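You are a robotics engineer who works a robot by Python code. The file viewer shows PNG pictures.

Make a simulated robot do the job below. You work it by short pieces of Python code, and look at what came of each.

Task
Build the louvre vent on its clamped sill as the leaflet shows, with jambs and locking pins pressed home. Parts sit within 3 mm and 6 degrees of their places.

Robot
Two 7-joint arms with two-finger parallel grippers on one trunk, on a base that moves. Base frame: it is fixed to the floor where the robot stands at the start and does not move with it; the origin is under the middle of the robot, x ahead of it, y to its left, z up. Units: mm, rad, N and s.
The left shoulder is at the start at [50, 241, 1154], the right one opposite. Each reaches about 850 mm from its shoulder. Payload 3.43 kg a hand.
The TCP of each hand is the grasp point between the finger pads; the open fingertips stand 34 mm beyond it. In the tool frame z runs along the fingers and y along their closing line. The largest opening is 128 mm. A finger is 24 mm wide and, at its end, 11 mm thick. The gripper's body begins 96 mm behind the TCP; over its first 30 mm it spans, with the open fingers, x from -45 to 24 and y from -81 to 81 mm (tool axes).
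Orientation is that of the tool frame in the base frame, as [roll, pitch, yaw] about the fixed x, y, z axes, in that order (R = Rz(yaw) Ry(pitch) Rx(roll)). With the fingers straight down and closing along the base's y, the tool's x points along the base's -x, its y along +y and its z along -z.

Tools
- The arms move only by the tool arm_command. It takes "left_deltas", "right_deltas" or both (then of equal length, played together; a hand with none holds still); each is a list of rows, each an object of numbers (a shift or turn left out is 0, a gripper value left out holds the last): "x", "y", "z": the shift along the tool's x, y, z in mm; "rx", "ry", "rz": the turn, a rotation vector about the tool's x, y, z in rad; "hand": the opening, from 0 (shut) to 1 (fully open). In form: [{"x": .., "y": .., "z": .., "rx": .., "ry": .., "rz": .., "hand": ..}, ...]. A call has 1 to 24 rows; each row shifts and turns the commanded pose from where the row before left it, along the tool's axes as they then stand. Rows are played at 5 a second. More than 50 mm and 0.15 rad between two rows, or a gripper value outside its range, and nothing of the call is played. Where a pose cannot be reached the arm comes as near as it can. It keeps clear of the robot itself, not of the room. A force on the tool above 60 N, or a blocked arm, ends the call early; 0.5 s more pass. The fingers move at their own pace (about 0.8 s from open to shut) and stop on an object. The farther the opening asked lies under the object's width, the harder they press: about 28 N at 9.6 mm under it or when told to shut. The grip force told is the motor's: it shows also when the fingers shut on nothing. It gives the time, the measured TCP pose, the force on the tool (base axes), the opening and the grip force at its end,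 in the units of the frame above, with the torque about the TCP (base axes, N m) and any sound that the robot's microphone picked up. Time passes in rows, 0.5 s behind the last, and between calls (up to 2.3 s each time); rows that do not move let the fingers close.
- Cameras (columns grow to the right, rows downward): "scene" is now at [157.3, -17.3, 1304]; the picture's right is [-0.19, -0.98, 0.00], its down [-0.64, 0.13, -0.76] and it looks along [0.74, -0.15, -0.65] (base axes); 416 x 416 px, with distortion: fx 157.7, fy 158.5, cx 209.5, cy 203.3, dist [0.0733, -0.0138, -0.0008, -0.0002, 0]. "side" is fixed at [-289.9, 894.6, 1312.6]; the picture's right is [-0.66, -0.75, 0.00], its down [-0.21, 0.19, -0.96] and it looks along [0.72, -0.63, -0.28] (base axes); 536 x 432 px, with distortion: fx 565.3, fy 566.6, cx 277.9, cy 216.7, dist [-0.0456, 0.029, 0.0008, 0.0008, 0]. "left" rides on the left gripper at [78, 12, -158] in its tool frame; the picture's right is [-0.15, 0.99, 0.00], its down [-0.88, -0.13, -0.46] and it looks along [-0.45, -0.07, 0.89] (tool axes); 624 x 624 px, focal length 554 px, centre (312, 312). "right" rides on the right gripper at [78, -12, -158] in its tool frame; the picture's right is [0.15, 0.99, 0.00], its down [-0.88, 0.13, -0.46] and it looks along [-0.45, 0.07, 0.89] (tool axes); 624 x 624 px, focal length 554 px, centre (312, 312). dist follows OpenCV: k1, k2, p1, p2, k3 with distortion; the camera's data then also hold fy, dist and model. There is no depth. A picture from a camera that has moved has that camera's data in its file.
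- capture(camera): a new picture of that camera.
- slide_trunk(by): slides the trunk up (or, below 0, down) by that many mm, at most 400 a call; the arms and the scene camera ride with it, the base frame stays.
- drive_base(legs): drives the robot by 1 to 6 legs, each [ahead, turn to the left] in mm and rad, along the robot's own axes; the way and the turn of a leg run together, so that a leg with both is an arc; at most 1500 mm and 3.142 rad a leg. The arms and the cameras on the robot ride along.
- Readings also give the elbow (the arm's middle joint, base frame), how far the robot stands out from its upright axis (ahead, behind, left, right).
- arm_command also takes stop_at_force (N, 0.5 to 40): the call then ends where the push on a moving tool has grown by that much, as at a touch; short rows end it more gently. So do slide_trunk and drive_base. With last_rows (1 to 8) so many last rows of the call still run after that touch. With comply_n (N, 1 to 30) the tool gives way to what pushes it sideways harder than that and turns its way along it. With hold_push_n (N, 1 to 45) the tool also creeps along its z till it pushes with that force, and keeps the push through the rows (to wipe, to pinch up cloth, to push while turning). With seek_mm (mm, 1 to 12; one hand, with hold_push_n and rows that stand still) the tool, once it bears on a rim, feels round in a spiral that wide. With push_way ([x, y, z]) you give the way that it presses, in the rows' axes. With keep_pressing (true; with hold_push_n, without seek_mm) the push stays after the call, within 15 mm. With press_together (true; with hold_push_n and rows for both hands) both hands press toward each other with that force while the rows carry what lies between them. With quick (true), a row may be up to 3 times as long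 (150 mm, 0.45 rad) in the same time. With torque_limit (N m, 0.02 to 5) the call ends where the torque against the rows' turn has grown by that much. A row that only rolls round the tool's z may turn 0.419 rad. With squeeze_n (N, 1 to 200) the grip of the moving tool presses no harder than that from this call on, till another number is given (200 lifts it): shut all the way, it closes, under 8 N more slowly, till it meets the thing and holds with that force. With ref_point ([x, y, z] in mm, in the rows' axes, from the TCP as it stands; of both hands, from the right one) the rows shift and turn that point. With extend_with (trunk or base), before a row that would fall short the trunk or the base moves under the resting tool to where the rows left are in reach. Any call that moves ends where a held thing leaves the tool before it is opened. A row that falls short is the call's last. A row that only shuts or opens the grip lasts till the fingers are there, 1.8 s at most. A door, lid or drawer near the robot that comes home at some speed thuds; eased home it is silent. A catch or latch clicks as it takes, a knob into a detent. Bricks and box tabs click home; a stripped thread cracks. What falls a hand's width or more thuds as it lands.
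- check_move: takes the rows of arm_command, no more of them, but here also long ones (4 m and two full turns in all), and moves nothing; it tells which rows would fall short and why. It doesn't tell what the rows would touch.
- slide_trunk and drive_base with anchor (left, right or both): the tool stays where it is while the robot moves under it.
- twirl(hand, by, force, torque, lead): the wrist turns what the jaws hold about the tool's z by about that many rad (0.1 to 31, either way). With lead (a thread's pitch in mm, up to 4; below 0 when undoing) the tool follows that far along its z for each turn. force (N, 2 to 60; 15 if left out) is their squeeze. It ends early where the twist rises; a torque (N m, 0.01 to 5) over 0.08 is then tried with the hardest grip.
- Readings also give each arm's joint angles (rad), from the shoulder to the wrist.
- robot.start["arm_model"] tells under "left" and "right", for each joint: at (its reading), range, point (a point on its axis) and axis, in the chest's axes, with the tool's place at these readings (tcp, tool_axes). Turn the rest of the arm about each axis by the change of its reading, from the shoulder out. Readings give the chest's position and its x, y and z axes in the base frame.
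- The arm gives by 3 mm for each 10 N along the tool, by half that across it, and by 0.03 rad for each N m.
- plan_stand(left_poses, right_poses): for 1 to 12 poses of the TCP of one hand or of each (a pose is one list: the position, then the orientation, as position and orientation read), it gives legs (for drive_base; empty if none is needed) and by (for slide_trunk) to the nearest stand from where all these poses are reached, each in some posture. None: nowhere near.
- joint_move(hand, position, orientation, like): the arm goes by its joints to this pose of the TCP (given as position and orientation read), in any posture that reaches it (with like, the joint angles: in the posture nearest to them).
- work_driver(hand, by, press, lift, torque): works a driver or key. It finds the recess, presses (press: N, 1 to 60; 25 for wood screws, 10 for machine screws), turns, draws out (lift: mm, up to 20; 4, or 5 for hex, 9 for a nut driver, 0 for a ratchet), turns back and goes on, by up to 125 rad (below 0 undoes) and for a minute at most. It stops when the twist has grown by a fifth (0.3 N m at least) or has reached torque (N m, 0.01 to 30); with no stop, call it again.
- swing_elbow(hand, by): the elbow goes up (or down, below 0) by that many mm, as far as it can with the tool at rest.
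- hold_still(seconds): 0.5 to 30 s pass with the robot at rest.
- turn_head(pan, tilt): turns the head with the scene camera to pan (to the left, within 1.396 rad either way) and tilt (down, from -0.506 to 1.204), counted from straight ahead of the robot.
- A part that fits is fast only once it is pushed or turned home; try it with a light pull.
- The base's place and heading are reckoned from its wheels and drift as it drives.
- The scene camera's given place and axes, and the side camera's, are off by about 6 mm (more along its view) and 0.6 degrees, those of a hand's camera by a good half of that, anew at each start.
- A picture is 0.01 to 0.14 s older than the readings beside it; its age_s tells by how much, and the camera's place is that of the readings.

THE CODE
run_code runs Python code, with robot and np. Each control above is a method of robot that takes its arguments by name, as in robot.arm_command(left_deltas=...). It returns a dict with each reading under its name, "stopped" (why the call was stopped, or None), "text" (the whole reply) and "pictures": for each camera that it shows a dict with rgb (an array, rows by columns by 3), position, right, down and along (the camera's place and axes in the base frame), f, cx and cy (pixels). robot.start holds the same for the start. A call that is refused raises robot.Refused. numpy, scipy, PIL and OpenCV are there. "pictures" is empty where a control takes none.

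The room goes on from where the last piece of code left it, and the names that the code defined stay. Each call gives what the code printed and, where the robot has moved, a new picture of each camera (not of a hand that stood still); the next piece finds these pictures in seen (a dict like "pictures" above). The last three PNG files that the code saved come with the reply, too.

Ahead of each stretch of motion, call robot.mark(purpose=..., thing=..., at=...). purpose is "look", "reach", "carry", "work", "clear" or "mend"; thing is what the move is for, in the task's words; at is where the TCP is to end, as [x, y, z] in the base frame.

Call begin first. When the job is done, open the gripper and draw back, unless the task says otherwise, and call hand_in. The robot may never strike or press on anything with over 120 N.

Request:
begin()

```text
The code runs in /workdir/runs/start0.
time_s: 0.0
left_position: [422.0, 126.6, 1085.1]
left_orientation: [-3.141, 0.0, -3.14]
left_force: [0.3, 0.4, 0.3]
left_moment: [-0.01, 0.01, -0.01]
left_gripper_width: 128.2
left_gripper_force: 0.0
left_joint angles: [1.848, 0.569, -1.382, 1.742, -1.272, 1.855, -1.902]
left_elbow: [310.2, 392.0, 1231.6]
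right_position: [306.1, -213.9, 1134.6]
right_orientation: [-3.14, 0.001, 3.141]
right_force: [-0.3, 0.9, 0.0]
right_moment: [-0.03, 0.0, 0.02]
right_gripper_width: 127.9
right_gripper_force: 0.1
right_joint angles: [-0.117, 2.457, 0.66, 2.108, -0.611, 1.426, -2.309]
right_elbow: [95.2, -430.4, 1398.8]
trunk travel left (down, up): [-325.0, 76.0]
robot x, y, heading: [5.1, 1.9, -0.003]
stands out: [467.0, 280.0, 455.0, 499.0]
chest position: [-0.4, -0.5, 1153.9]
chest axes: [[1.0, 0.0, 0.0], [0.0, 1.0, 0.0], [0.0, 0.0, 1.0]]
head pan, tilt: [-0.195, 0.709]
at 0 s; pictures: scene, right, left, side
```

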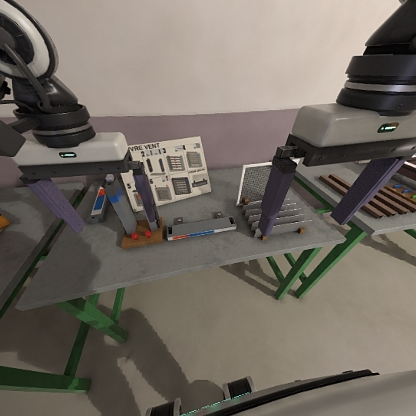

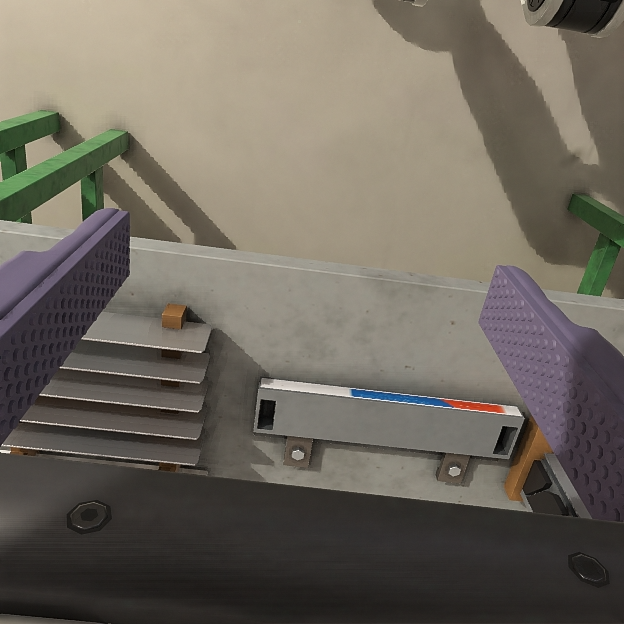

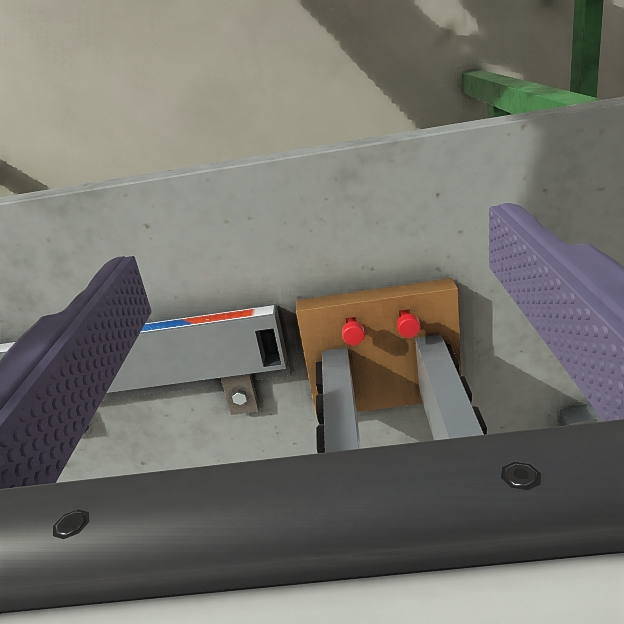

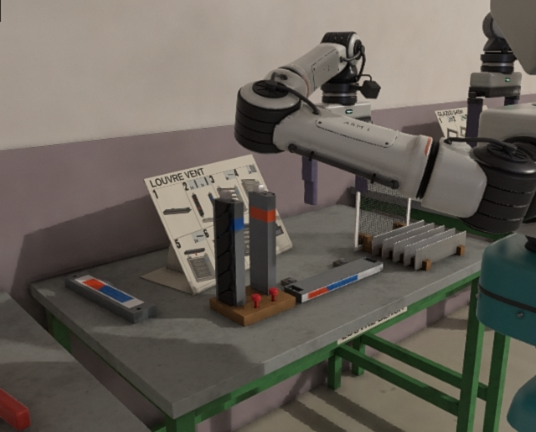

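```python
from PIL import Image
import cv2, json
print(robot.start.keys())
for k,v in robot.start['pictures'].items():
    print(k,{a:(b if a!='rgb' else b.shape) for a,b in v.items()})
print(robot.start['arm_model'])
def save(name,rgb,box=None,s=3):
    im=Image.fromarray(rgb)
    if box: im=im.crop(box)
    im=im.resize((int(im.width*s),int(im.height*s)),Image.LANCZOS); im.save(name)
P=robot.start['pictures']
save('a.png',P['scene']['rgb'],(70,120,330,270),5)
save('b.png',P['side']['rgb'],(50,140,330,350),5)
save('c.png',P['side']['rgb'],(260,150,500,330),5)
```

```text
dict_keys(['stopped', 'text', 'time_s', 'left_position', 'left_orientation', 'left_force', 'left_moment', 'left_gripper_width', 'left_gripper_force', 'left_joint angles', 'left_elbow', 'right_position', 'right_orientation', 'right_force', 'right_moment', 'right_gripper_width', 'right_gripper_force', 'right_joint angles', 'right_elbow', 'trunk travel left (down, up)', 'robot x, y, heading', 'stands out', 'chest position', 'chest axes', 'head pan, tilt', 'pictures', 'arm_model'])
scene {'position': array([ 157.3,  -17.3, 1304. ]), 'right': array([-0.1939, -0.981 ,  0.    ]), 'down': array([-0.6391,  0.1263, -0.7587]), 'along': array([ 0.7443, -0.1471, -0.6514]), 'f': 157.7, 'cx': 209.5, 'cy': 203.3, 'fy': 158.5, 'dist': array([ 0.0733, -0.0138, -0.0008, -0.0002,  0.    ]), 'model': 'radial', 'age_s': 0.114, 'rgb': (416, 416, 3)}
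right {'position': array([ 227.5, -224.8, 1292.2]), 'right': array([-1.462e-01,  9.892e-01, -1.000e-04]), 'down': array([0.8798, 0.1301, 0.4572]), 'along': array([ 0.4523,  0.0667, -0.8894]), 'f': 554.3, 'cx': 312.0, 'cy': 312.0, 'age_s': 0.127, 'rgb': (624, 624, 3)}
left {'position': array([ 343.9,  138.5, 1244.7]), 'right': array([1.449e-01, 9.894e-01, 6.000e-04]), 'down': array([ 0.8813, -0.1293,  0.4545]), 'along': array([ 0.4498, -0.0653, -0.8908]), 'f': 554.3, 'cx': 312.0, 'cy': 312.0, 'age_s': 0.136, 'rgb': (624, 624, 3)}
side {'position': array([-289.9,  894.6, 1312.6]), 'right': array([-0.6592, -0.752 ,  0.    ]), 'down': array([-0.213 ,  0.1867, -0.9591]), 'along': array([ 0.7212, -0.6322, -0.2832]), 'f': 565.3, 'cx': 277.9, 'cy': 216.7, 'fy': 566.6, 'dist': array([-0.0456,  0.029 ,  0.0008,  0.0008,  0.    ]), 'model': 'radial', 'age_s': 0.12, 'rgb': (432, 536, 3)}
{'left': {'at': [1.84761, 0.5688, -1.38265, 1.74184, -1.27217, 1.85476, -1.90189], 'range': [[-1.15192, 2.96706], [-0.40143, 2.56563], [-2.56563, 2.56563], [0.03491, 2.51327], [-2.86234, 2.86234], [-2.00713, 2.00713], [-3.00197, 3.00197]], 'point': [[50.0, 176.7, 0.0], [50.0, 241.1, 0.0], [125.4, 291.2, 21.4], [310.4, 391.5, 77.9], [358.0, 312.2, 110.5], [421.9, 127.2, 167.7], [421.9, 127.1, 112.7]], 'axis': [[0.0, -1.0, 0.0], [-0.2734, 0.0, 0.9619], [-0.8105, -0.5386, -0.2303], [0.3654, -0.1576, -0.9174], [-0.3132, 0.9073, -0.2806], [0.9453, 0.3262, -0.0001], [0.0, 0.0005, 1.0]], 'slides': [False, False, False, False, False, False, False], 'tcp': [421.9, 127.0, -68.3], 'tool_axes': [[-1.0, -0.0012, 0.0], [-0.0012, 1.0, -0.0005], [0.0, -0.0005, -1.0]]}, 'right': {'at': [-0.11746, 2.4576, 0.65956, 2.10871, -0.61156, 1.42541, -2.30959], 'range': [[-1.15192, 2.96706], [-0.40143, 2.56563], [-2.56563, 2.56563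], [0.03491, 2.51327], [-2.86234, 2.86234], [-2.00713, 2.00713], [-3.00197, 3.00197]], 'point': [[50.0, -176.8, 0.0], [50.0, -241.2, 0.0], [58.4, -299.9, 71.6], [94.8, -427.6, 244.4], [168.8, -363.3, 246.9], [304.8, -214.0, 217.6], [304.8, -214.0, 162.6]], 'axis': [[0.0, -1.0, 0.0], [-0.9931, 0.0, 0.1172], [0.0908, -0.6319, 0.7697], [-0.5501, 0.6124, 0.5678], [0.6664, 0.7316, -0.1436], [-0.7394, 0.6733, -0.0006], [0.0013, 0.0006, -1.0]], 'slides': [False, False, False, False, False, False, False], 'tcp': [305.1, -213.9, -18.4], 'tool_axes': [[-1.0, -0.0001, -0.0013], [-0.0001, 1.0, 0.0006], [0.0013, 0.0006, -1.0]]}}
at 0 s; pictures: a.png, b.png, c.png
```

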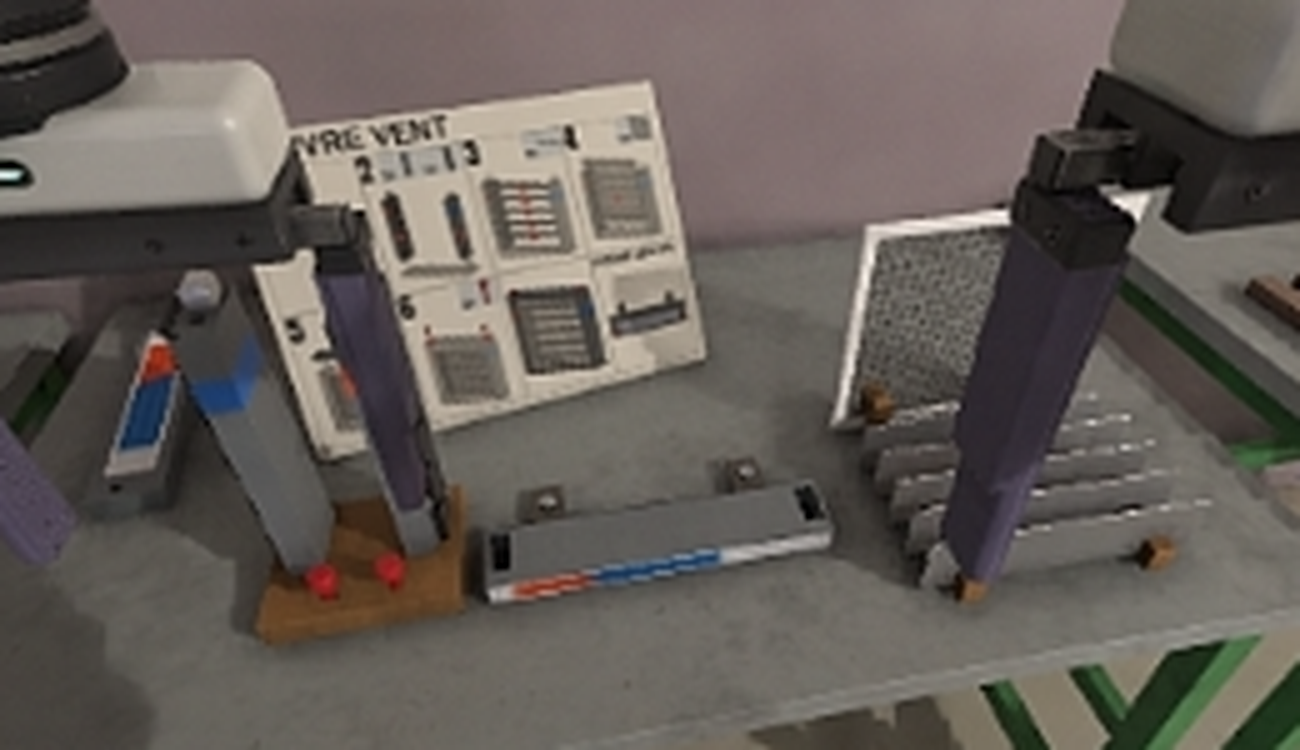

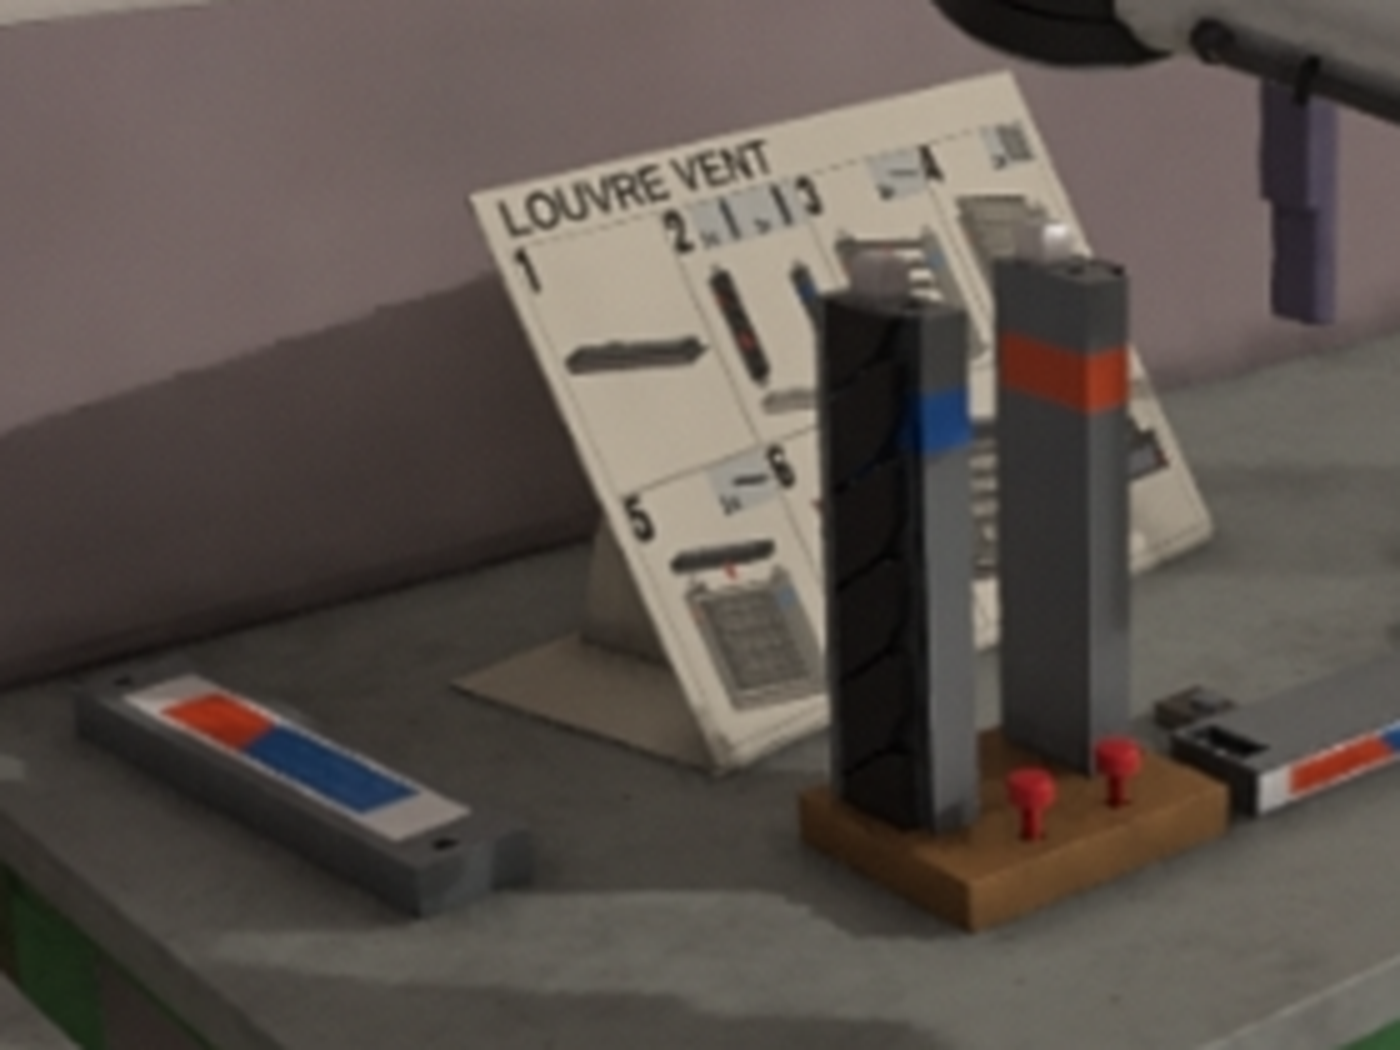

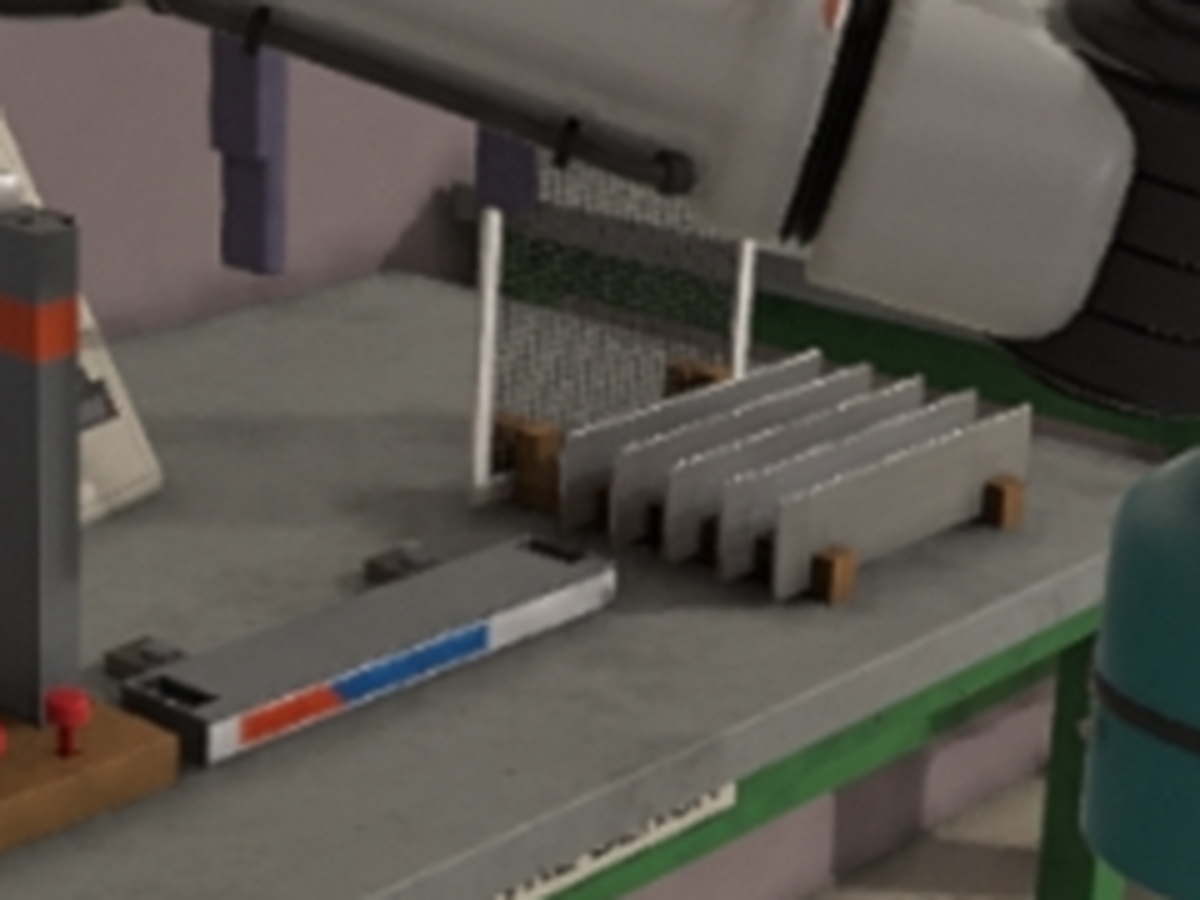

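```python
from scipy.spatial.transform import Rotation as Rot
def ray(c,u,v):
    f=c['f'];fy=c.get('fy',f)
    if 'dist' in c and c['dist'] is not None:
        K=np.array([[f,0,c['cx']],[0,fy,c['cy']],[0,0,1.]])
        p=cv2.undistortPointsIter(np.array([[[u,v]]],float),K,np.array(c['dist'],float),None,None,(3,100,1e-9))[0,0]
    else: p=[(u-c['cx'])/f,(v-c['cy'])/fy]
    d=np.array(c['along'])+p[0]*np.array(c['right'])+p[1]*np.array(c['down'])
    return np.array(c['position'],float),d/np.linalg.norm(d)
def proj(c,P):
    P=np.atleast_2d(np.array(P,float))-c['position']
    X=np.stack([P@c['right'],P@c['down'],P@c['along']],1)
    f=c['f'];fy=c.get('fy',f)
    K=np.array([[f,0,c['cx']],[0,fy,c['cy']],[0,0,1.]])
    d=np.array(c['dist'],float) if 'dist' in c else np.zeros(5)
    return cv2.projectPoints(X,np.zeros(3),np.zeros(3),K,d)[0][:,0]
def tri(*obs):
    A=np.zeros((3,3));b=np.zeros(3);R=[]
    for c,u,v in obs:
        o,d=ray(c,u,v);M=np.eye(3)-np.outer(d,d);A+=M;b+=M@o;R.append((o,M))
    p=np.linalg.solve(A,b)
    return p.round(1),[round(float(np.linalg.norm(M@(p-o))),1) for o,M in R]
def onz(c,u,v,z):
    o,d=ray(c,u,v);return (o+d*(z-o[2])/d[2]).round(1)
def onplane(c,u,v,p,n):
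    o,d=ray(c,u,v);n=np.array(n,float);return (o+d*((np.array(p)-o)@n)/(d@n)).round(1)
from PIL import ImageDraw
def grid(name,rgb,box=None,s=3,step=20,pts=None,rot=False):
    im=Image.fromarray(rgb)
    if box is None: box=(0,0,im.width,im.height)
    im=im.crop(box); im=im.resize((int(im.width*s),int(im.height*s)),Image.BICUBIC)
    d=ImageDraw.Draw(im)
    if step:
      for x in range((box[0]//step+1)*step,box[2],step):
        X=(x+.5-box[0])*s; d.line([(X,0),(X,8)],fill=(255,255,0)); d.text((X+2,8),str(x),fill=(255,255,0))
        for y in range((box[1]//step+1)*step,box[3],step):
            Y=(y+.5-box[1])*s; d.line([(X-2,Y),(X+2,Y)],fill=(0,255,255)); d.line([(X,Y-2),(X,Y+2)],fill=(0,255,255))
      for y in range((box[1]//step+1)*step,box[3],step):
        Y=(y+.5-box[1])*s; d.line([(0,Y),(8,Y)],fill=(255,255,0)); d.text((10,Y-4),str(y),fill=(255,255,0))
    if pts is not None:
        for u,v in pts:
            X=(u+.5-box[0])*s;Y=(v+.5-box[1])*s; d.ellipse([X-3,Y-3,X+3,Y+3],outline=(0,255,0))
    im.save(name)
S0=robot.start['pictures']
grid('a.png',S0['right']['rgb'],(230,340,590,530),4)
grid('b.png',S0['left']['rgb'],(190,260,510,470),4)
grid('c.png',S0['right']['rgb'],(0,280,260,490),4)
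```

```text
at 0 s; pictures: a.png, b.png, c.png
```

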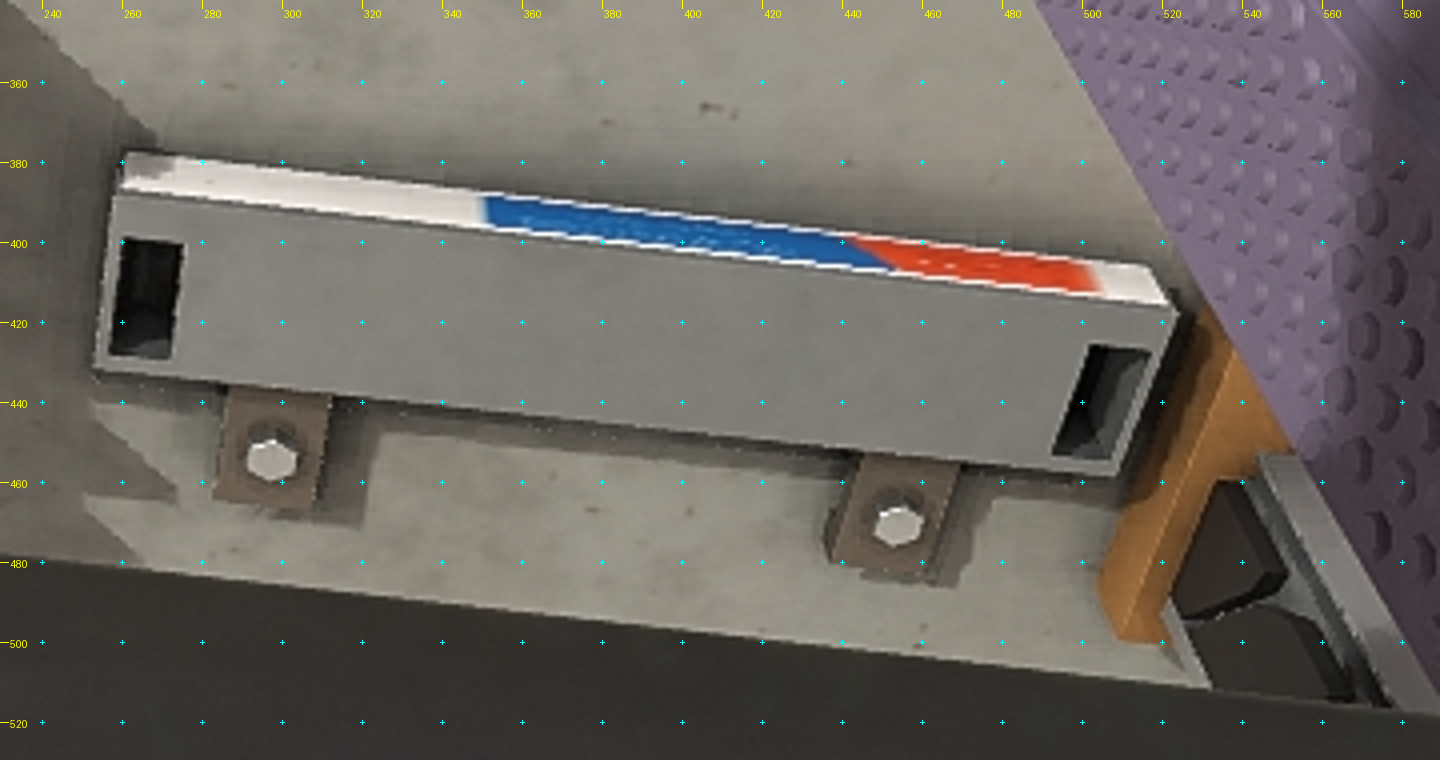

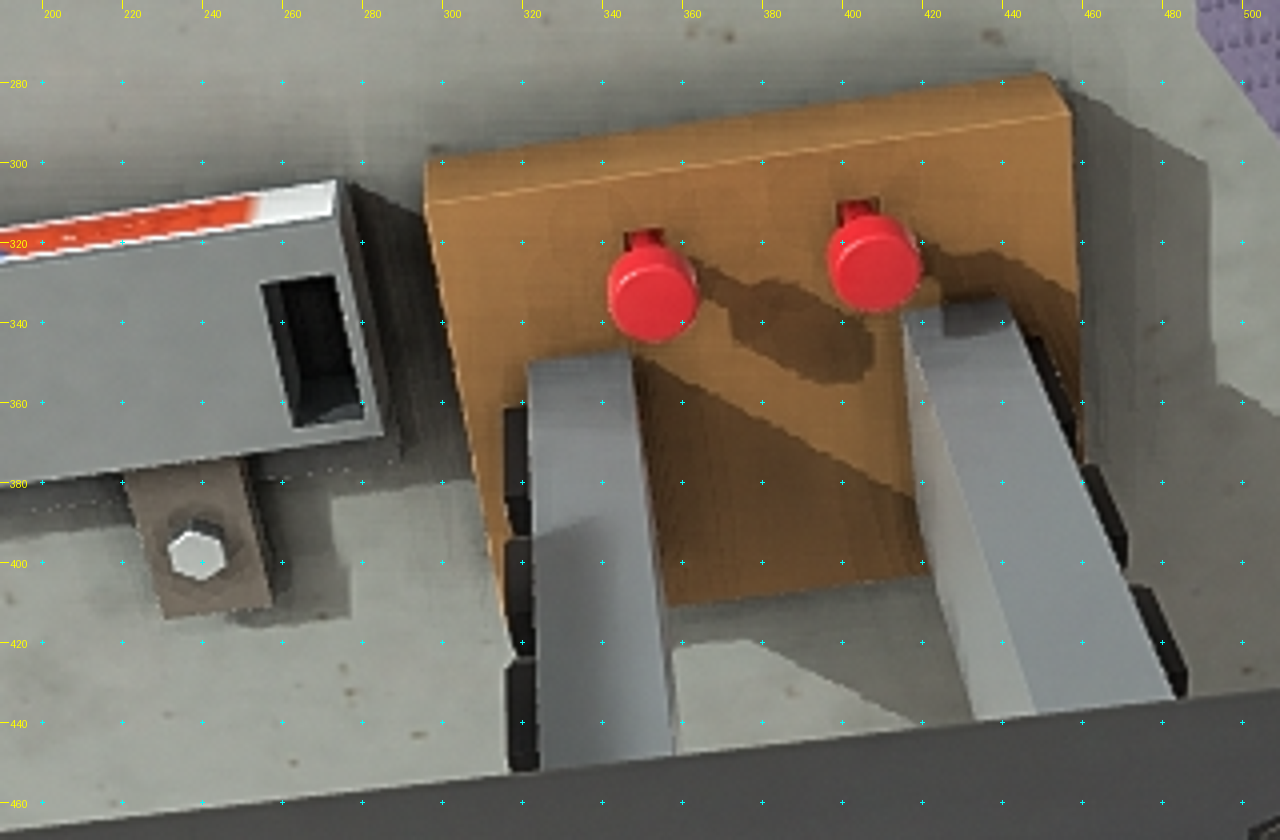

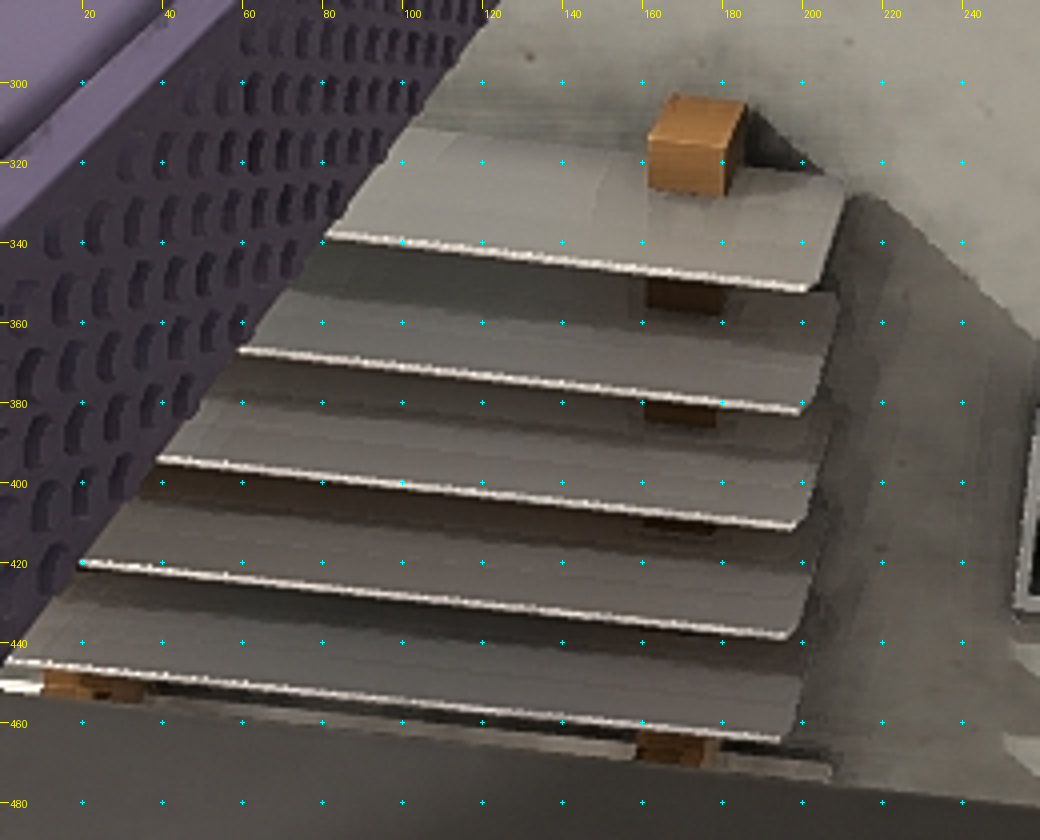

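```python
r,l,sc,sd=S0['right'],S0['left'],S0['scene'],S0['side']
print('bolt L',tri((r,454,470.5),(l,238.5,398)))
print('sill top front-left',tri((r,523.5,417),(l,274.5,313.5)))
print('sill top back-left',tri((r,508,458),(l,285,368)))
print('sock FL',tri((r,516.7,427),(l,272.7,328.3)))
print('sock FR',tri((r,501.7,425.5),(l,254.5,330.5)))
print('sock BL',tri((r,507,454),(l,280,363.7)))
print('sock BR',tri((r,492.5,452.7),(l,262.7,366)))
print('sill bottom FL',tri((r,516.5,405.7),(l,273,304.5)))
def c1(x,y): return (sc,70+x/5-.5,120+y/5-.5)
def c2(x,y): return (sd,50+x/5-.5,140+y/5-.5)
def c3(x,y): return (sd,260+x/5-.5,150+y/5-.5)
print('leaf TR',tri(c1(650,82),c2(1007,72)))
print('leaf BR',tri(c1(706,358),c2(1212,530)))
print('leaf BL',tri(c1(322,460),c2(722,768)))
print('pinL',tri(c1(322,580),c2(1031,783),(l,408,325.5)))
print('pinR',tri(c1(389,568),c2(1118,752),(l,352.5,333)))
print('slat 1 top left',tri(c3(780,497),(r,201,351.5)))
print('slat 5 top left',tri(c3(566,434),(r,194,464)))
print('slat 1 top right',tri(c3(1031,405),c1(1210,503)))
print('sill FR top',tri(c3(616,565),(r,258,387),c1(832,528)))
print('head near', tri(c2(445,843),c1(115,488)))
print('blue top', tri(c2(880,262),c1(200,288)))
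print('mesh BL', tri(c3(478,500),c1(833,428),(r,207,473)))
```

```text
bolt L (array([669.1,  14.8, 782.6]), [4.7, 4.7])
sill top front-left (array([575.6,  69.2, 788.6]), [4.5, 4.5])
sill top back-left (array([635.1,  69.1, 790. ]), [4.3, 4.3])
sock FL (array([589.6,  65.1, 790. ]), [4.1, 4.1])
sock FR (array([589.8,  47.6, 789.9]), [4.4, 4.4])
sock BL (array([628.5,  65.4, 791.3]), [4.1, 4.1])
sock BR (array([629. ,  48.2, 791. ]), [4.3, 4.3])
sill bottom FL (array([574.5,  66.8, 770.1]), [4.0, 4.0])
leaf TR (array([1005.9, -133.1, 1022.7]), [5.1, 5.1])
leaf BR (array([ 864.2, -166.5,  767.1]), [6.3, 6.3])
leaf BL (array([776.6, 231. , 763.2]), [6.8, 6.8])
pinL (array([591.5, 190.5, 804.9]), [4.9, 5.2, 0.8])
pinR (array([591.5, 140.9, 805.7]), [5.9, 5.8, 1.5])
slat 1 top left (array([ 525. , -294.2,  815.3]), [4.9, 4.9])
slat 5 top left (array([ 670. , -293.7,  816.1]), [6.9, 6.9])
slat 1 top right (array([ 516.1, -515.9,  821.2]), [8.4, 8.4])
sill FR top (array([ 586.1, -229.2,  778. ]), [10.4, 5.3, 9.4])
head near (array([750.5, 389.1, 783.4]), [6.9, 6.9])
blue top (array([ 660.6,  210.6, 1025.5]), [2.4, 2.4])
mesh BL (array([ 726.5, -278.5,  767.2]), [12.3, 9.2, 8.8])
at 0 s; pictures: none, as the robot has not moved
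```

```python
zt=766
for c,u,v in [(r,140,247),(r,480,287),(r,620,305),(l,5,203),(l,300,157),(l,620,103)]: print(onz(c,u,v,zt))
print('head ends',onz(*c2(445,843),788),onz(*c2(123,681),788),onz(*c1(115,488),788))
print('leaf TL', onz(*c2(472,195),1022))
grid('a.png',sc['rgb'],None,3,step=20)
grid('b.png',sd['rgb'],None,2.5,step=20)
```

```text
[ 447.6 -367.4  766. ]
[440.5 -16.3 766. ]
[439.1 136.5 766. ]
[ 439.7 -148.5  766. ]
[438.1 114.7 766. ]
[433.2 378.9 766. ]
head ends [727.1 397.2 788. ] [993.1 430.  788. ] [755.3 391.5 788. ]
leaf TL [ 898.1  274.3 1022. ]
at 0 s; pictures: a.png, b.png
```

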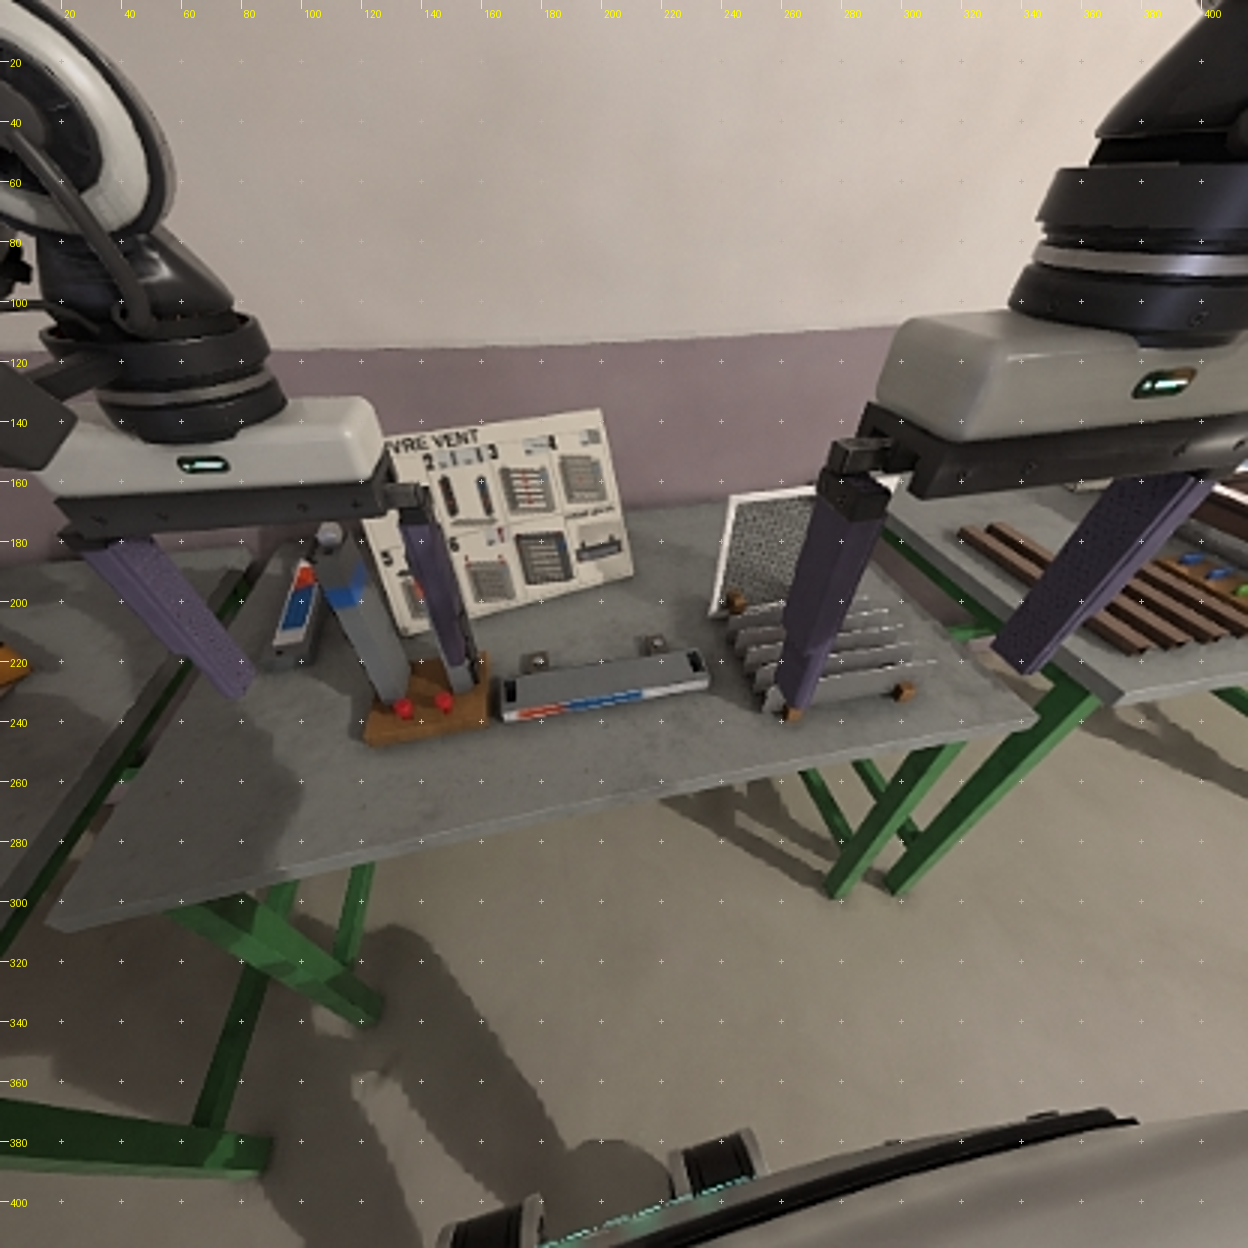

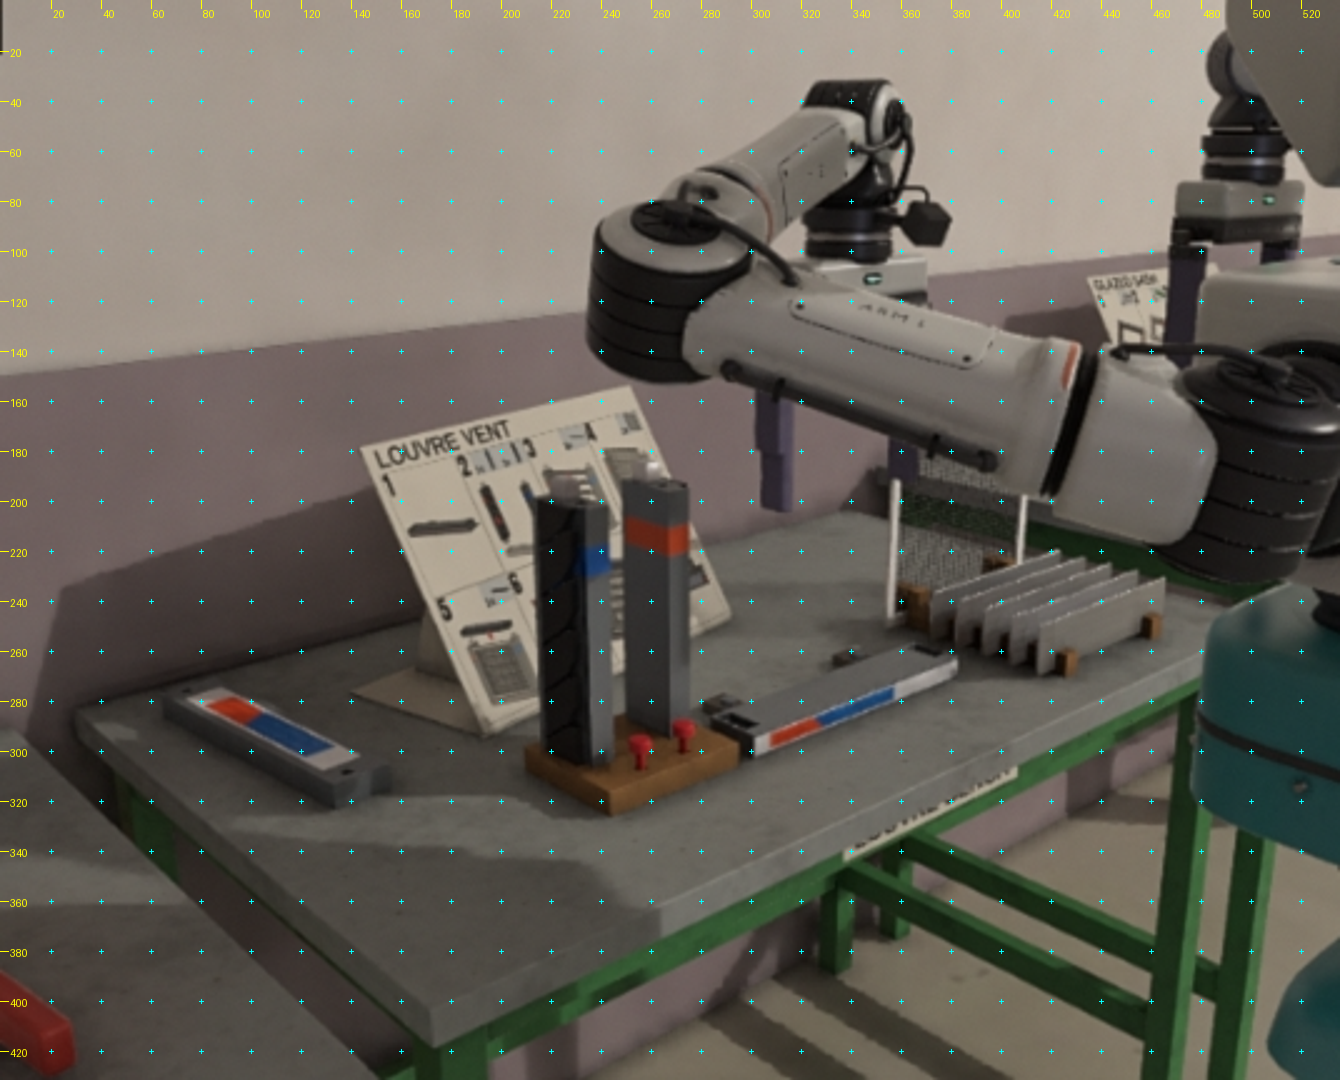

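```python
for uv in [(88,385),(125,337),(278,297),(298,296),(232,378),(245,377),(165,402),(178,398)]: print(uv,onz(sc,*uv,0),onz(sc,*uv,100))
R0=np.diag([-1.,1,-1])
def Rt(pitch=0,yaw=0,roll=0):
    # tool down, pitched forward by pitch (deg), rolled about base x by roll, then yawed
    return Rot.from_euler('z',yaw,degrees=True).as_matrix()@Rot.from_euler('x',roll,degrees=True).as_matrix()@Rot.from_euler('y',-pitch,degrees=True).as_matrix()@R0
def rpy(R): return Rot.from_matrix(R).as_euler('xyz').tolist()
def Rm(o): return Rot.from_euler('xyz',o).as_matrix()
def pose(p,R): return list(map(float,p))+rpy(R)
print(Rt(45)[:,2])
L=[pose([660,130,990],Rt()),pose([660,215,990],Rt()),pose([660,215,1050],Rt()),pose([609,56,990],Rt()),pose([609,-217,990],Rt()),pose([609,-217,1040],Rt())]
Rr=[pose([525,-405,815],Rt()),pose([670,-405,815],Rt()),pose([580,-80,840],Rt(45)),pose([520,-80,1060],Rt(45)),pose([726,-400,1000],Rt()),pose([630,-80,1240],Rt())]
for kw in [dict(left_poses=L),dict(right_poses=Rr),dict(left_poses=L,right_poses=Rr),dict(left_poses=[pose([870,410,790],Rt())])]:
    print(robot.plan_stand(**kw))
```

```text
(88, 385) [340.1 596.4  -0. ] [326.1 549.3 100. ]
(125, 337) [499.9 451.5   0. ] [473.6 415.6 100. ]
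(278, 297) [ 513.3 -602.7    0. ] [ 486.  -557.8  100. ]
(298, 296) [ 494.8 -749.8    0. ] [ 468.9 -693.7  100. ]
(232, 378) [ 206.6 -151.3    0. ] [ 202.8 -141.   100. ]
(245, 377) [ 196.9 -221.6    0. ] [ 193.8 -205.9  100. ]
(165, 402) [199.  201.2   0. ] [195.8 184.5 100. ]
(178, 398) [197.9 137.2   0. ] [194.8 125.4 100. ]
[ 0.70710678  0.         -0.70710678]
{'stopped': None, 'text': 'legs: [[0.0, -0.588], [270.4, 0.0], [0.0, 0.588]]\nby: 0.0', 'legs': [[0.0, -0.588], [270.4, 0.0], [0.0, 0.588]], 'by': 0.0, 'pictures': {}}
{'stopped': None, 'text': 'legs: [[0.0, -0.464], [167.7, 0.0], [0.0, 0.726]]\nby: 0.0', 'legs': [[0.0, -0.464], [167.7, 0.0], [0.0, 0.726]], 'by': 0.0, 'pictures': {}}
{'stopped': None, 'text': 'legs: None\nby: None', 'legs': None, 'by': None, 'pictures': {}}
{'stopped': None, 'text': 'legs: [[0.0, 0.588], [270.4, 0.0], [0.0, -1.112]]\nby: -100.0', 'legs': [[0.0, 0.588], [270.4, 0.0], [0.0, -1.112]], 'by': -100.0, 'pictures': {}}
at 0 s; pictures: scene, side
```

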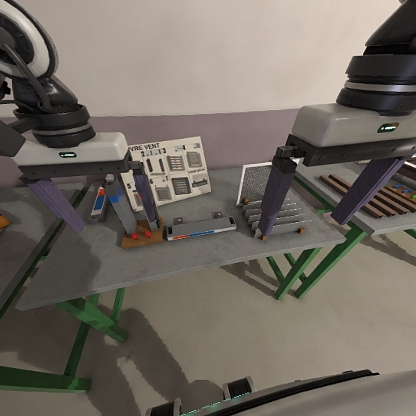

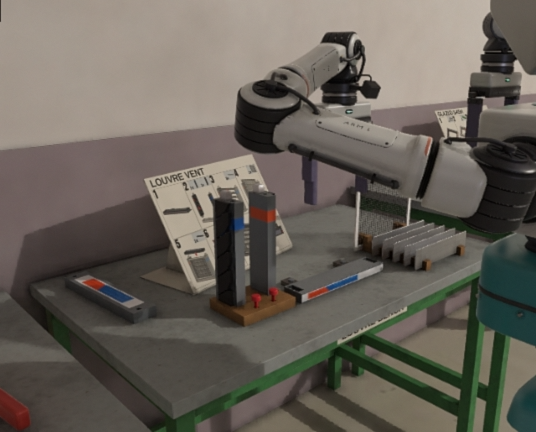

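```python
from scipy.optimize import least_squares
AM=robot.start['arm_model']
def fk(h,q,pts=False):
    m=AM[h];R=np.eye(3);t=np.zeros(3);P=[]
    for i in range(7):
        p=np.array(m['point'][i]);a=np.array(m['axis'][i]);a=a/np.linalg.norm(a)
        P.append(R@p+t)
        Ri=Rot.from_rotvec(a*(q[i]-m['at'][i])).as_matrix()
        t=t+R@(p-Ri@p);R=R@Ri
    out=(R@np.array(m['tcp'])+t,R@np.array(m['tool_axes']).T)
    return out+(np.array(P),) if pts else out
def tochest(p,R,base):
    x,y,th,z=base;Rz=Rot.from_euler('z',th).as_matrix()
    return Rz.T@(np.array(p,float)-[x,y,z]),Rz.T@R
def ik(h,p,R,base,q0=None,n=1,margin=0.03):
    pc,Rc=tochest(p,R,base);rg=np.array(AM[h]['range']);best=None
    q0=np.array(AM[h]['at'] if q0 is None else q0)
    rs=np.random.RandomState(0)
    for k in range(n):
        qs=q0 if k==0 else rs.uniform(rg[:,0],rg[:,1])
        qs=np.clip(qs,rg[:,0]+margin+1e-3,rg[:,1]-margin-1e-3)
        def f(q):
            a,B=fk(h,q);return np.r_[a-pc,200*Rot.from_matrix(B@Rc.T).as_rotvec(),0.3*(q-qs)]
        s=least_squares(f,qs,bounds=(rg[:,0]+margin,rg[:,1]-margin),max_nfev=60)
        e=np.linalg.norm(s.fun[:6])
        if best is None or e<best[0]-0.2: best=(e,s.x)
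        if e<1: break
    return best
for base in [(150,0,0,1154),(200,0,0,1154),(230,0,0,1154),(200,-60,0,1154),(200,-60,0,1230),(160,-80,0,1230),(200,-30,-.25,1200)]:
    print(base)
    q=None;o=[]
    for ps in L:
        e,q=ik('left',ps[:3],Rm(ps[3:]),base,q);o.append(round(e))
    print(' L',o,q.round(2))
    q=None;o=[]
    for ps in Rr:
        e,q=ik('right',ps[:3],Rm(ps[3:]),base,q);o.append((round(e)))
    print(' R',o,q.round(2))
```

```text
(150, 0, 0, 1154)
 L [0, 0, 0, 0, 34, 37] [ 1.86 -0.37 -1.57  0.85 -1.3   1.53 -1.91]
 R [0, 5, 142, 25, 1, 79] [-0.9   2.54  1.57  1.52 -1.03  1.66 -2.12]
(200, 0, 0, 1154)
 L [0, 0, 0, 0, 24, 26] [ 1.9  -0.37 -1.57  0.97 -1.25  1.54 -1.78]
 R [0, 0, 81, 48, 0, 63] [-0.84  2.54  1.57  1.59 -0.94  1.71 -2.03]
(230, 0, 0, 1154)
 L [0, 0, 0, 0, 20, 22] [ 1.93 -0.37 -1.57  1.06 -1.22  1.54 -1.7 ]
 R [0, 0, 88, 62, 0, 55] [-0.8   2.54  1.57  1.64 -0.89  1.72 -1.98]
(200, -60, 0, 1154)
 L [0, 0, 0, 0, 0, 0] [ 1.81 -0.31 -1.45  1.04 -1.4   1.73 -1.77]
 R [0, 0, 116, 73, 0, 95] [-0.84  2.54  1.57  1.68 -0.93  1.53 -1.96]
(200, -60, 0, 1230)
 L [0, 0, 0, 0, 0, 0] [ 1.64 -0.28 -1.5   1.12 -1.53  1.65 -1.73]
 R [0, 28, 154, 89, 0, 80] [-0.98  2.54  1.57  1.78 -1.04  1.48 -1.91]
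(160, -80, 0, 1230)
 L [0, 0, 0, 0, 0, 0] [ 1.65 -0.25 -1.51  1.02 -1.53  1.64 -1.86]
 R [0, 50, 166, 86, 1, 102] [-1.03  2.54  1.57  1.74 -1.1   1.4  -1.96]
(200, -30, -0.25, 1200)
 L [0, 0, 0, 0, 0, 0] [ 1.7  -0.05 -1.49  1.28 -1.47  1.68 -1.55]
 R [0, 71, 190, 84, 40, 131] [-0.94  2.54  1.57  1.83 -1.    1.28 -2.11]
at 0 s; pictures: none, as the robot has not moved
```

```python
def Rs(tilt=0,side=1,lean=0):
    # fingers close across a slat; tilt: tool z forward (deg); side=+1: camera on the right (-y); lean: tool z toward +y
    Rb=Rt(yaw=90*side)
    return Rot.from_euler('y',-tilt,degrees=True).as_matrix()@Rot.from_euler('x',lean,degrees=True).as_matrix()@Rb
print(Rs(45,1).round(2))
import time
t=time.time()
for base in [(100,0,0,1154),(160,0,0,1154),(160,-60,0,1154),(160,0,0,1050),(180,-30,-.25,1154)]:
  for side in (1,-1):
    PP=[([525,-405,815],Rs(0,side)),([670,-405,815],Rs(0,side)),([520,-80,900],Rs(45,side)),([580,-80,840],Rs(45,side)),([520,-80,1060],Rs(45,side)),([726,-400,1000],Rs(0,side)),([630,-80,1240],Rs(0,side))]
    q=None;o=[]
    for p,R in PP:
        e,q=ik('right',p,R,base,q,n=6);o.append((round(e)))
        if len(o)==4: q4=q
    print(base,side,o,q4.round(2))
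print(time.time()-t)
```

```text
[[-0.   -0.71  0.71]
 [-1.    0.    0.  ]
 [-0.   -0.71 -0.71]]
(100, 0, 0, 1154) 1 [0, 0, 0, 0, 0, 0, 0] [ 0.05 -0.14 -0.49  2.09  2.72  1.46  1.92]
(100, 0, 0, 1154) -1 [0, 0, 0, 0, 0, 0, 0] [ 1.13  0.52 -1.64  2.09 -2.83  1.54  0.06]
(160, 0, 0, 1154) 1 [0, 0, 2, 0, 5, 0, 0] [-0.15 -0.14 -0.57  2.25  2.61  1.45  1.91]
(160, 0, 0, 1154) -1 [0, 0, 2, 0, 5, 0, 0] [ 1.23  0.49 -1.84  2.25 -2.83  1.67  0.28]
(160, -60, 0, 1154) 1 [0, 0, 0, 0, 0, 0, 0] [-0.1  -0.22 -0.71  2.12  2.48  1.47  2.02]
(160, -60, 0, 1154) -1 [0, 0, 0, 0, 0, 0, 0] [ 1.29  0.26 -1.88  2.12 -2.73  1.7   0.38]
(160, 0, 0, 1050) 1 [0, 0, 13, 0, 0, 0, 19] [ 1.56  0.48 -1.74  2.38 -2.45  1.73 -2.82]
(160, 0, 0, 1050) -1 [0, 0, 13, 0, 0, 0, 19] [ 1.59  0.48 -1.77  2.38  0.71 -1.71 -2.79]
(180, -30, -0.25, 1154) 1 [0, 0, 0, 0, 0, 0, 0] [-0.1  -0.25 -0.81  2.07  2.57  1.42  1.9 ]
(180, -30, -0.25, 1154) -1 [0, 0, 0, 0, 0, 0, 0] [ 1.28  0.15 -1.87  2.07 -2.76  1.59  0.23]
13.03438663482666
at 0 s; pictures: none, as the robot has not moved
```

```python
for uv in [(477,290),(506,420),(480,120),(482,255)]:
    o,d=ray(sd,*uv); t=-(o[:2]@d[:2])/(d[:2]@d[:2]); p=o+t*d; print(uv,p.round(),np.linalg.norm(p[:2]).round())
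ST=dict(robot.start)
CMD={h:(np.array(ST[h+'_position'],float),Rm(ST[h+'_orientation'])) for h in('left','right')}
LOG=[]
def upd(res,show=True):
    for k,v in res.items():
        if k!='pictures': ST[k]=v
    if show:
        s='t=%.1f stopped=%s'%(res.get('time_s',-1),res.get('stopped'))
        for h in('left','right'):
            if h+'_position' in res:
                s+='\n %s p=%s o=%s F=%s M=%s w=%s gf=%s'%(h,res[h+'_position'],np.round(np.degrees(res[h+'_orientation']),1).tolist(),res.get(h+'_force'),res.get(h+'_moment'),res.get(h+'_gripper_width'),res.get(h+'_gripper_force'))
        print(s)
        for ln in res['text'].split('\n'):
            if not(ln.startswith(('left_','right_','time_s','trunk travel','robot x','stands out','chest','head pan'))): print('  |',ln)
    return res
def cur(h): return np.array(ST[h+'_position'],float),Rm(ST[h+'_orientation'])
def basenow():
    c=ST['chest position'];a=ST['chest axes'][0];return (c[0],c[1],np.arctan2(a[1],a[0]),c[2])
def rows_from(p0,R0_,poses):
    rows=[]
    for p,R,g in poses:
        d=R0_.T@(np.array(p,float)-p0);w=Rot.from_matrix(R0_.T@R).as_rotvec()
        row=dict(x=float(d[0]),y=float(d[1]),z=float(d[2]),rx=float(w[0]),ry=float(w[1]),rz=float(w[2]))
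        if g is not None: row['hand']=float(np.clip(g,0,1))
        rows.append(row);p0=np.array(p,float);R0_=R
    return rows
def path(p0,R0_,wps,step=40,rstep=0.12,n=None,ease=True,rnd=0):
    # wps: list of (p,R,hand); even, eased sampling through the waypoints
    P=[np.array(p0,float)]+[np.array(w[0],float) for w in wps];RR=[R0_]+[w[1] for w in wps];G=[w[2] if len(w)>2 else None for w in wps]
    c=[max(np.linalg.norm(P[i+1]-P[i])/step,Rot.from_matrix(RR[i].T@RR[i+1]).magnitude()/rstep,1e-6) for i in range(len(wps))]
    cs=np.r_[0,np.cumsum(c)];T=cs[-1]
    N=n or int(np.ceil(T+(1 if ease and T>1.5 else 0)))
    N=max(N,1);w=np.ones(N)
    if ease and N>=3: w[0]=w[-1]=0.5
    s=np.cumsum(w)/w.sum()*T;out=[]
    for x in s:
        i=min(max(np.searchsorted(cs,x-1e-9)-1,0),len(wps)-1);f=(x-cs[i])/c[i]
        R=RR[i]@Rot.from_rotvec(f*Rot.from_matrix(RR[i].T@RR[i+1]).as_rotvec()).as_matrix()
        out.append((P[i]+f*(P[i+1]-P[i]),R,G[i]))
    return out
def plan(**kw):
    opts={k:kw.pop(k) for k in('step','rstep','ease','n') if k in kw}
    N=max(len(path(*CMD[h],w,**opts)) for h,w in kw.items());opts['n']=N
    return {h:path(*CMD[h],w,**opts) for h,w in kw.items()}
def check(pl):
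    N=len(next(iter(pl.values())));k=int(np.ceil(N/24))
    a={h+'_deltas':rows_from(*CMD[h],ps[::-1][::k][::-1]) for h,ps in pl.items()}
    print(robot.check_move(**a)['text'])
def play(pl,show=True,**kw):
    N=len(next(iter(pl.values())));nch=int(np.ceil(N/24));sz=int(np.ceil(N/nch))
    for i in range(0,N,sz):
        a={h+'_deltas':rows_from(*CMD[h],ps[i:i+sz]) for h,ps in pl.items()}
        res=robot.arm_command(**a,**kw);upd(res,show and (i+sz>=N or res['stopped'] is not None))
        for h,ps in pl.items():
            e=ps[i:i+sz][-1];CMD[h]=(np.array(e[0],float),e[1])
        if res['stopped'] is not None or 'hold_push_n' in kw or 'comply_n' in kw:
            for h in pl: CMD[h]=cur(h)
            if res['stopped'] is not None: break
    return res
def sync():
    for h in CMD: CMD[h]=cur(h)
CAP={}
def cap(cam,name=None):
    x=robot.capture(camera=cam);c=dict(x['pictures'][cam])
    if cam in CMD: c['tool']=cur(cam);c['hand']=cam
    if name: CAP[name]=c
    return c
for h in('left','right'):
    c=dict(S0[h]);c['tool']=cur(h);c['hand']=h;CAP['s_'+h]=c
for base in [(198,-25,-.25,1154),(178,-27,-.3,1154),(160,-24,-.3,1154)]:
    q=None;o=[]
    for ps in L:
        e,q=ik('left',ps[:3],Rm(ps[3:]),base,q);o.append((round(e),round(q[1],2),round(q[3],2)))
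    print(base,o)
```

```text
(477, 290) [142.  75. 930.] 160.0
(506, 420) [ 81.  35. 690.] 88.0
(480, 120) [ 159.   89. 1211.] 182.0
(482, 255) [140.  74. 992.] 158.0
(198, -25, -0.25, 1154) [(0, np.float64(1.03), np.float64(1.98)), (0, np.float64(1.28), np.float64(2.01)), (0, np.float64(1.23), np.float64(1.94)), (0, np.float64(0.84), np.float64(2.09)), (0, np.float64(-0.07), np.float64(1.25)), (0, np.float64(-0.08), np.float64(1.2))]
(178, -27, -0.3, 1154) [(0, np.float64(1.09), np.float64(1.95)), (0, np.float64(1.33), np.float64(1.97)), (0, np.float64(1.28), np.float64(1.9)), (0, np.float64(0.91), np.float64(2.07)), (0, np.float64(0.01), np.float64(1.26)), (0, np.float64(-0.01), np.float64(1.2))]
(160, -24, -0.3, 1154) [(0, np.float64(1.05), np.float64(1.88)), (0, np.float64(1.28), np.float64(1.9)), (0, np.float64(1.23), np.float64(1.83)), (0, np.float64(0.89), np.float64(2.0)), (0, np.float64(-0.01), np.float64(1.17)), (0, np.float64(-0.03), np.float64(1.11))]
at 0 s; pictures: none, as the robot has not moved
```

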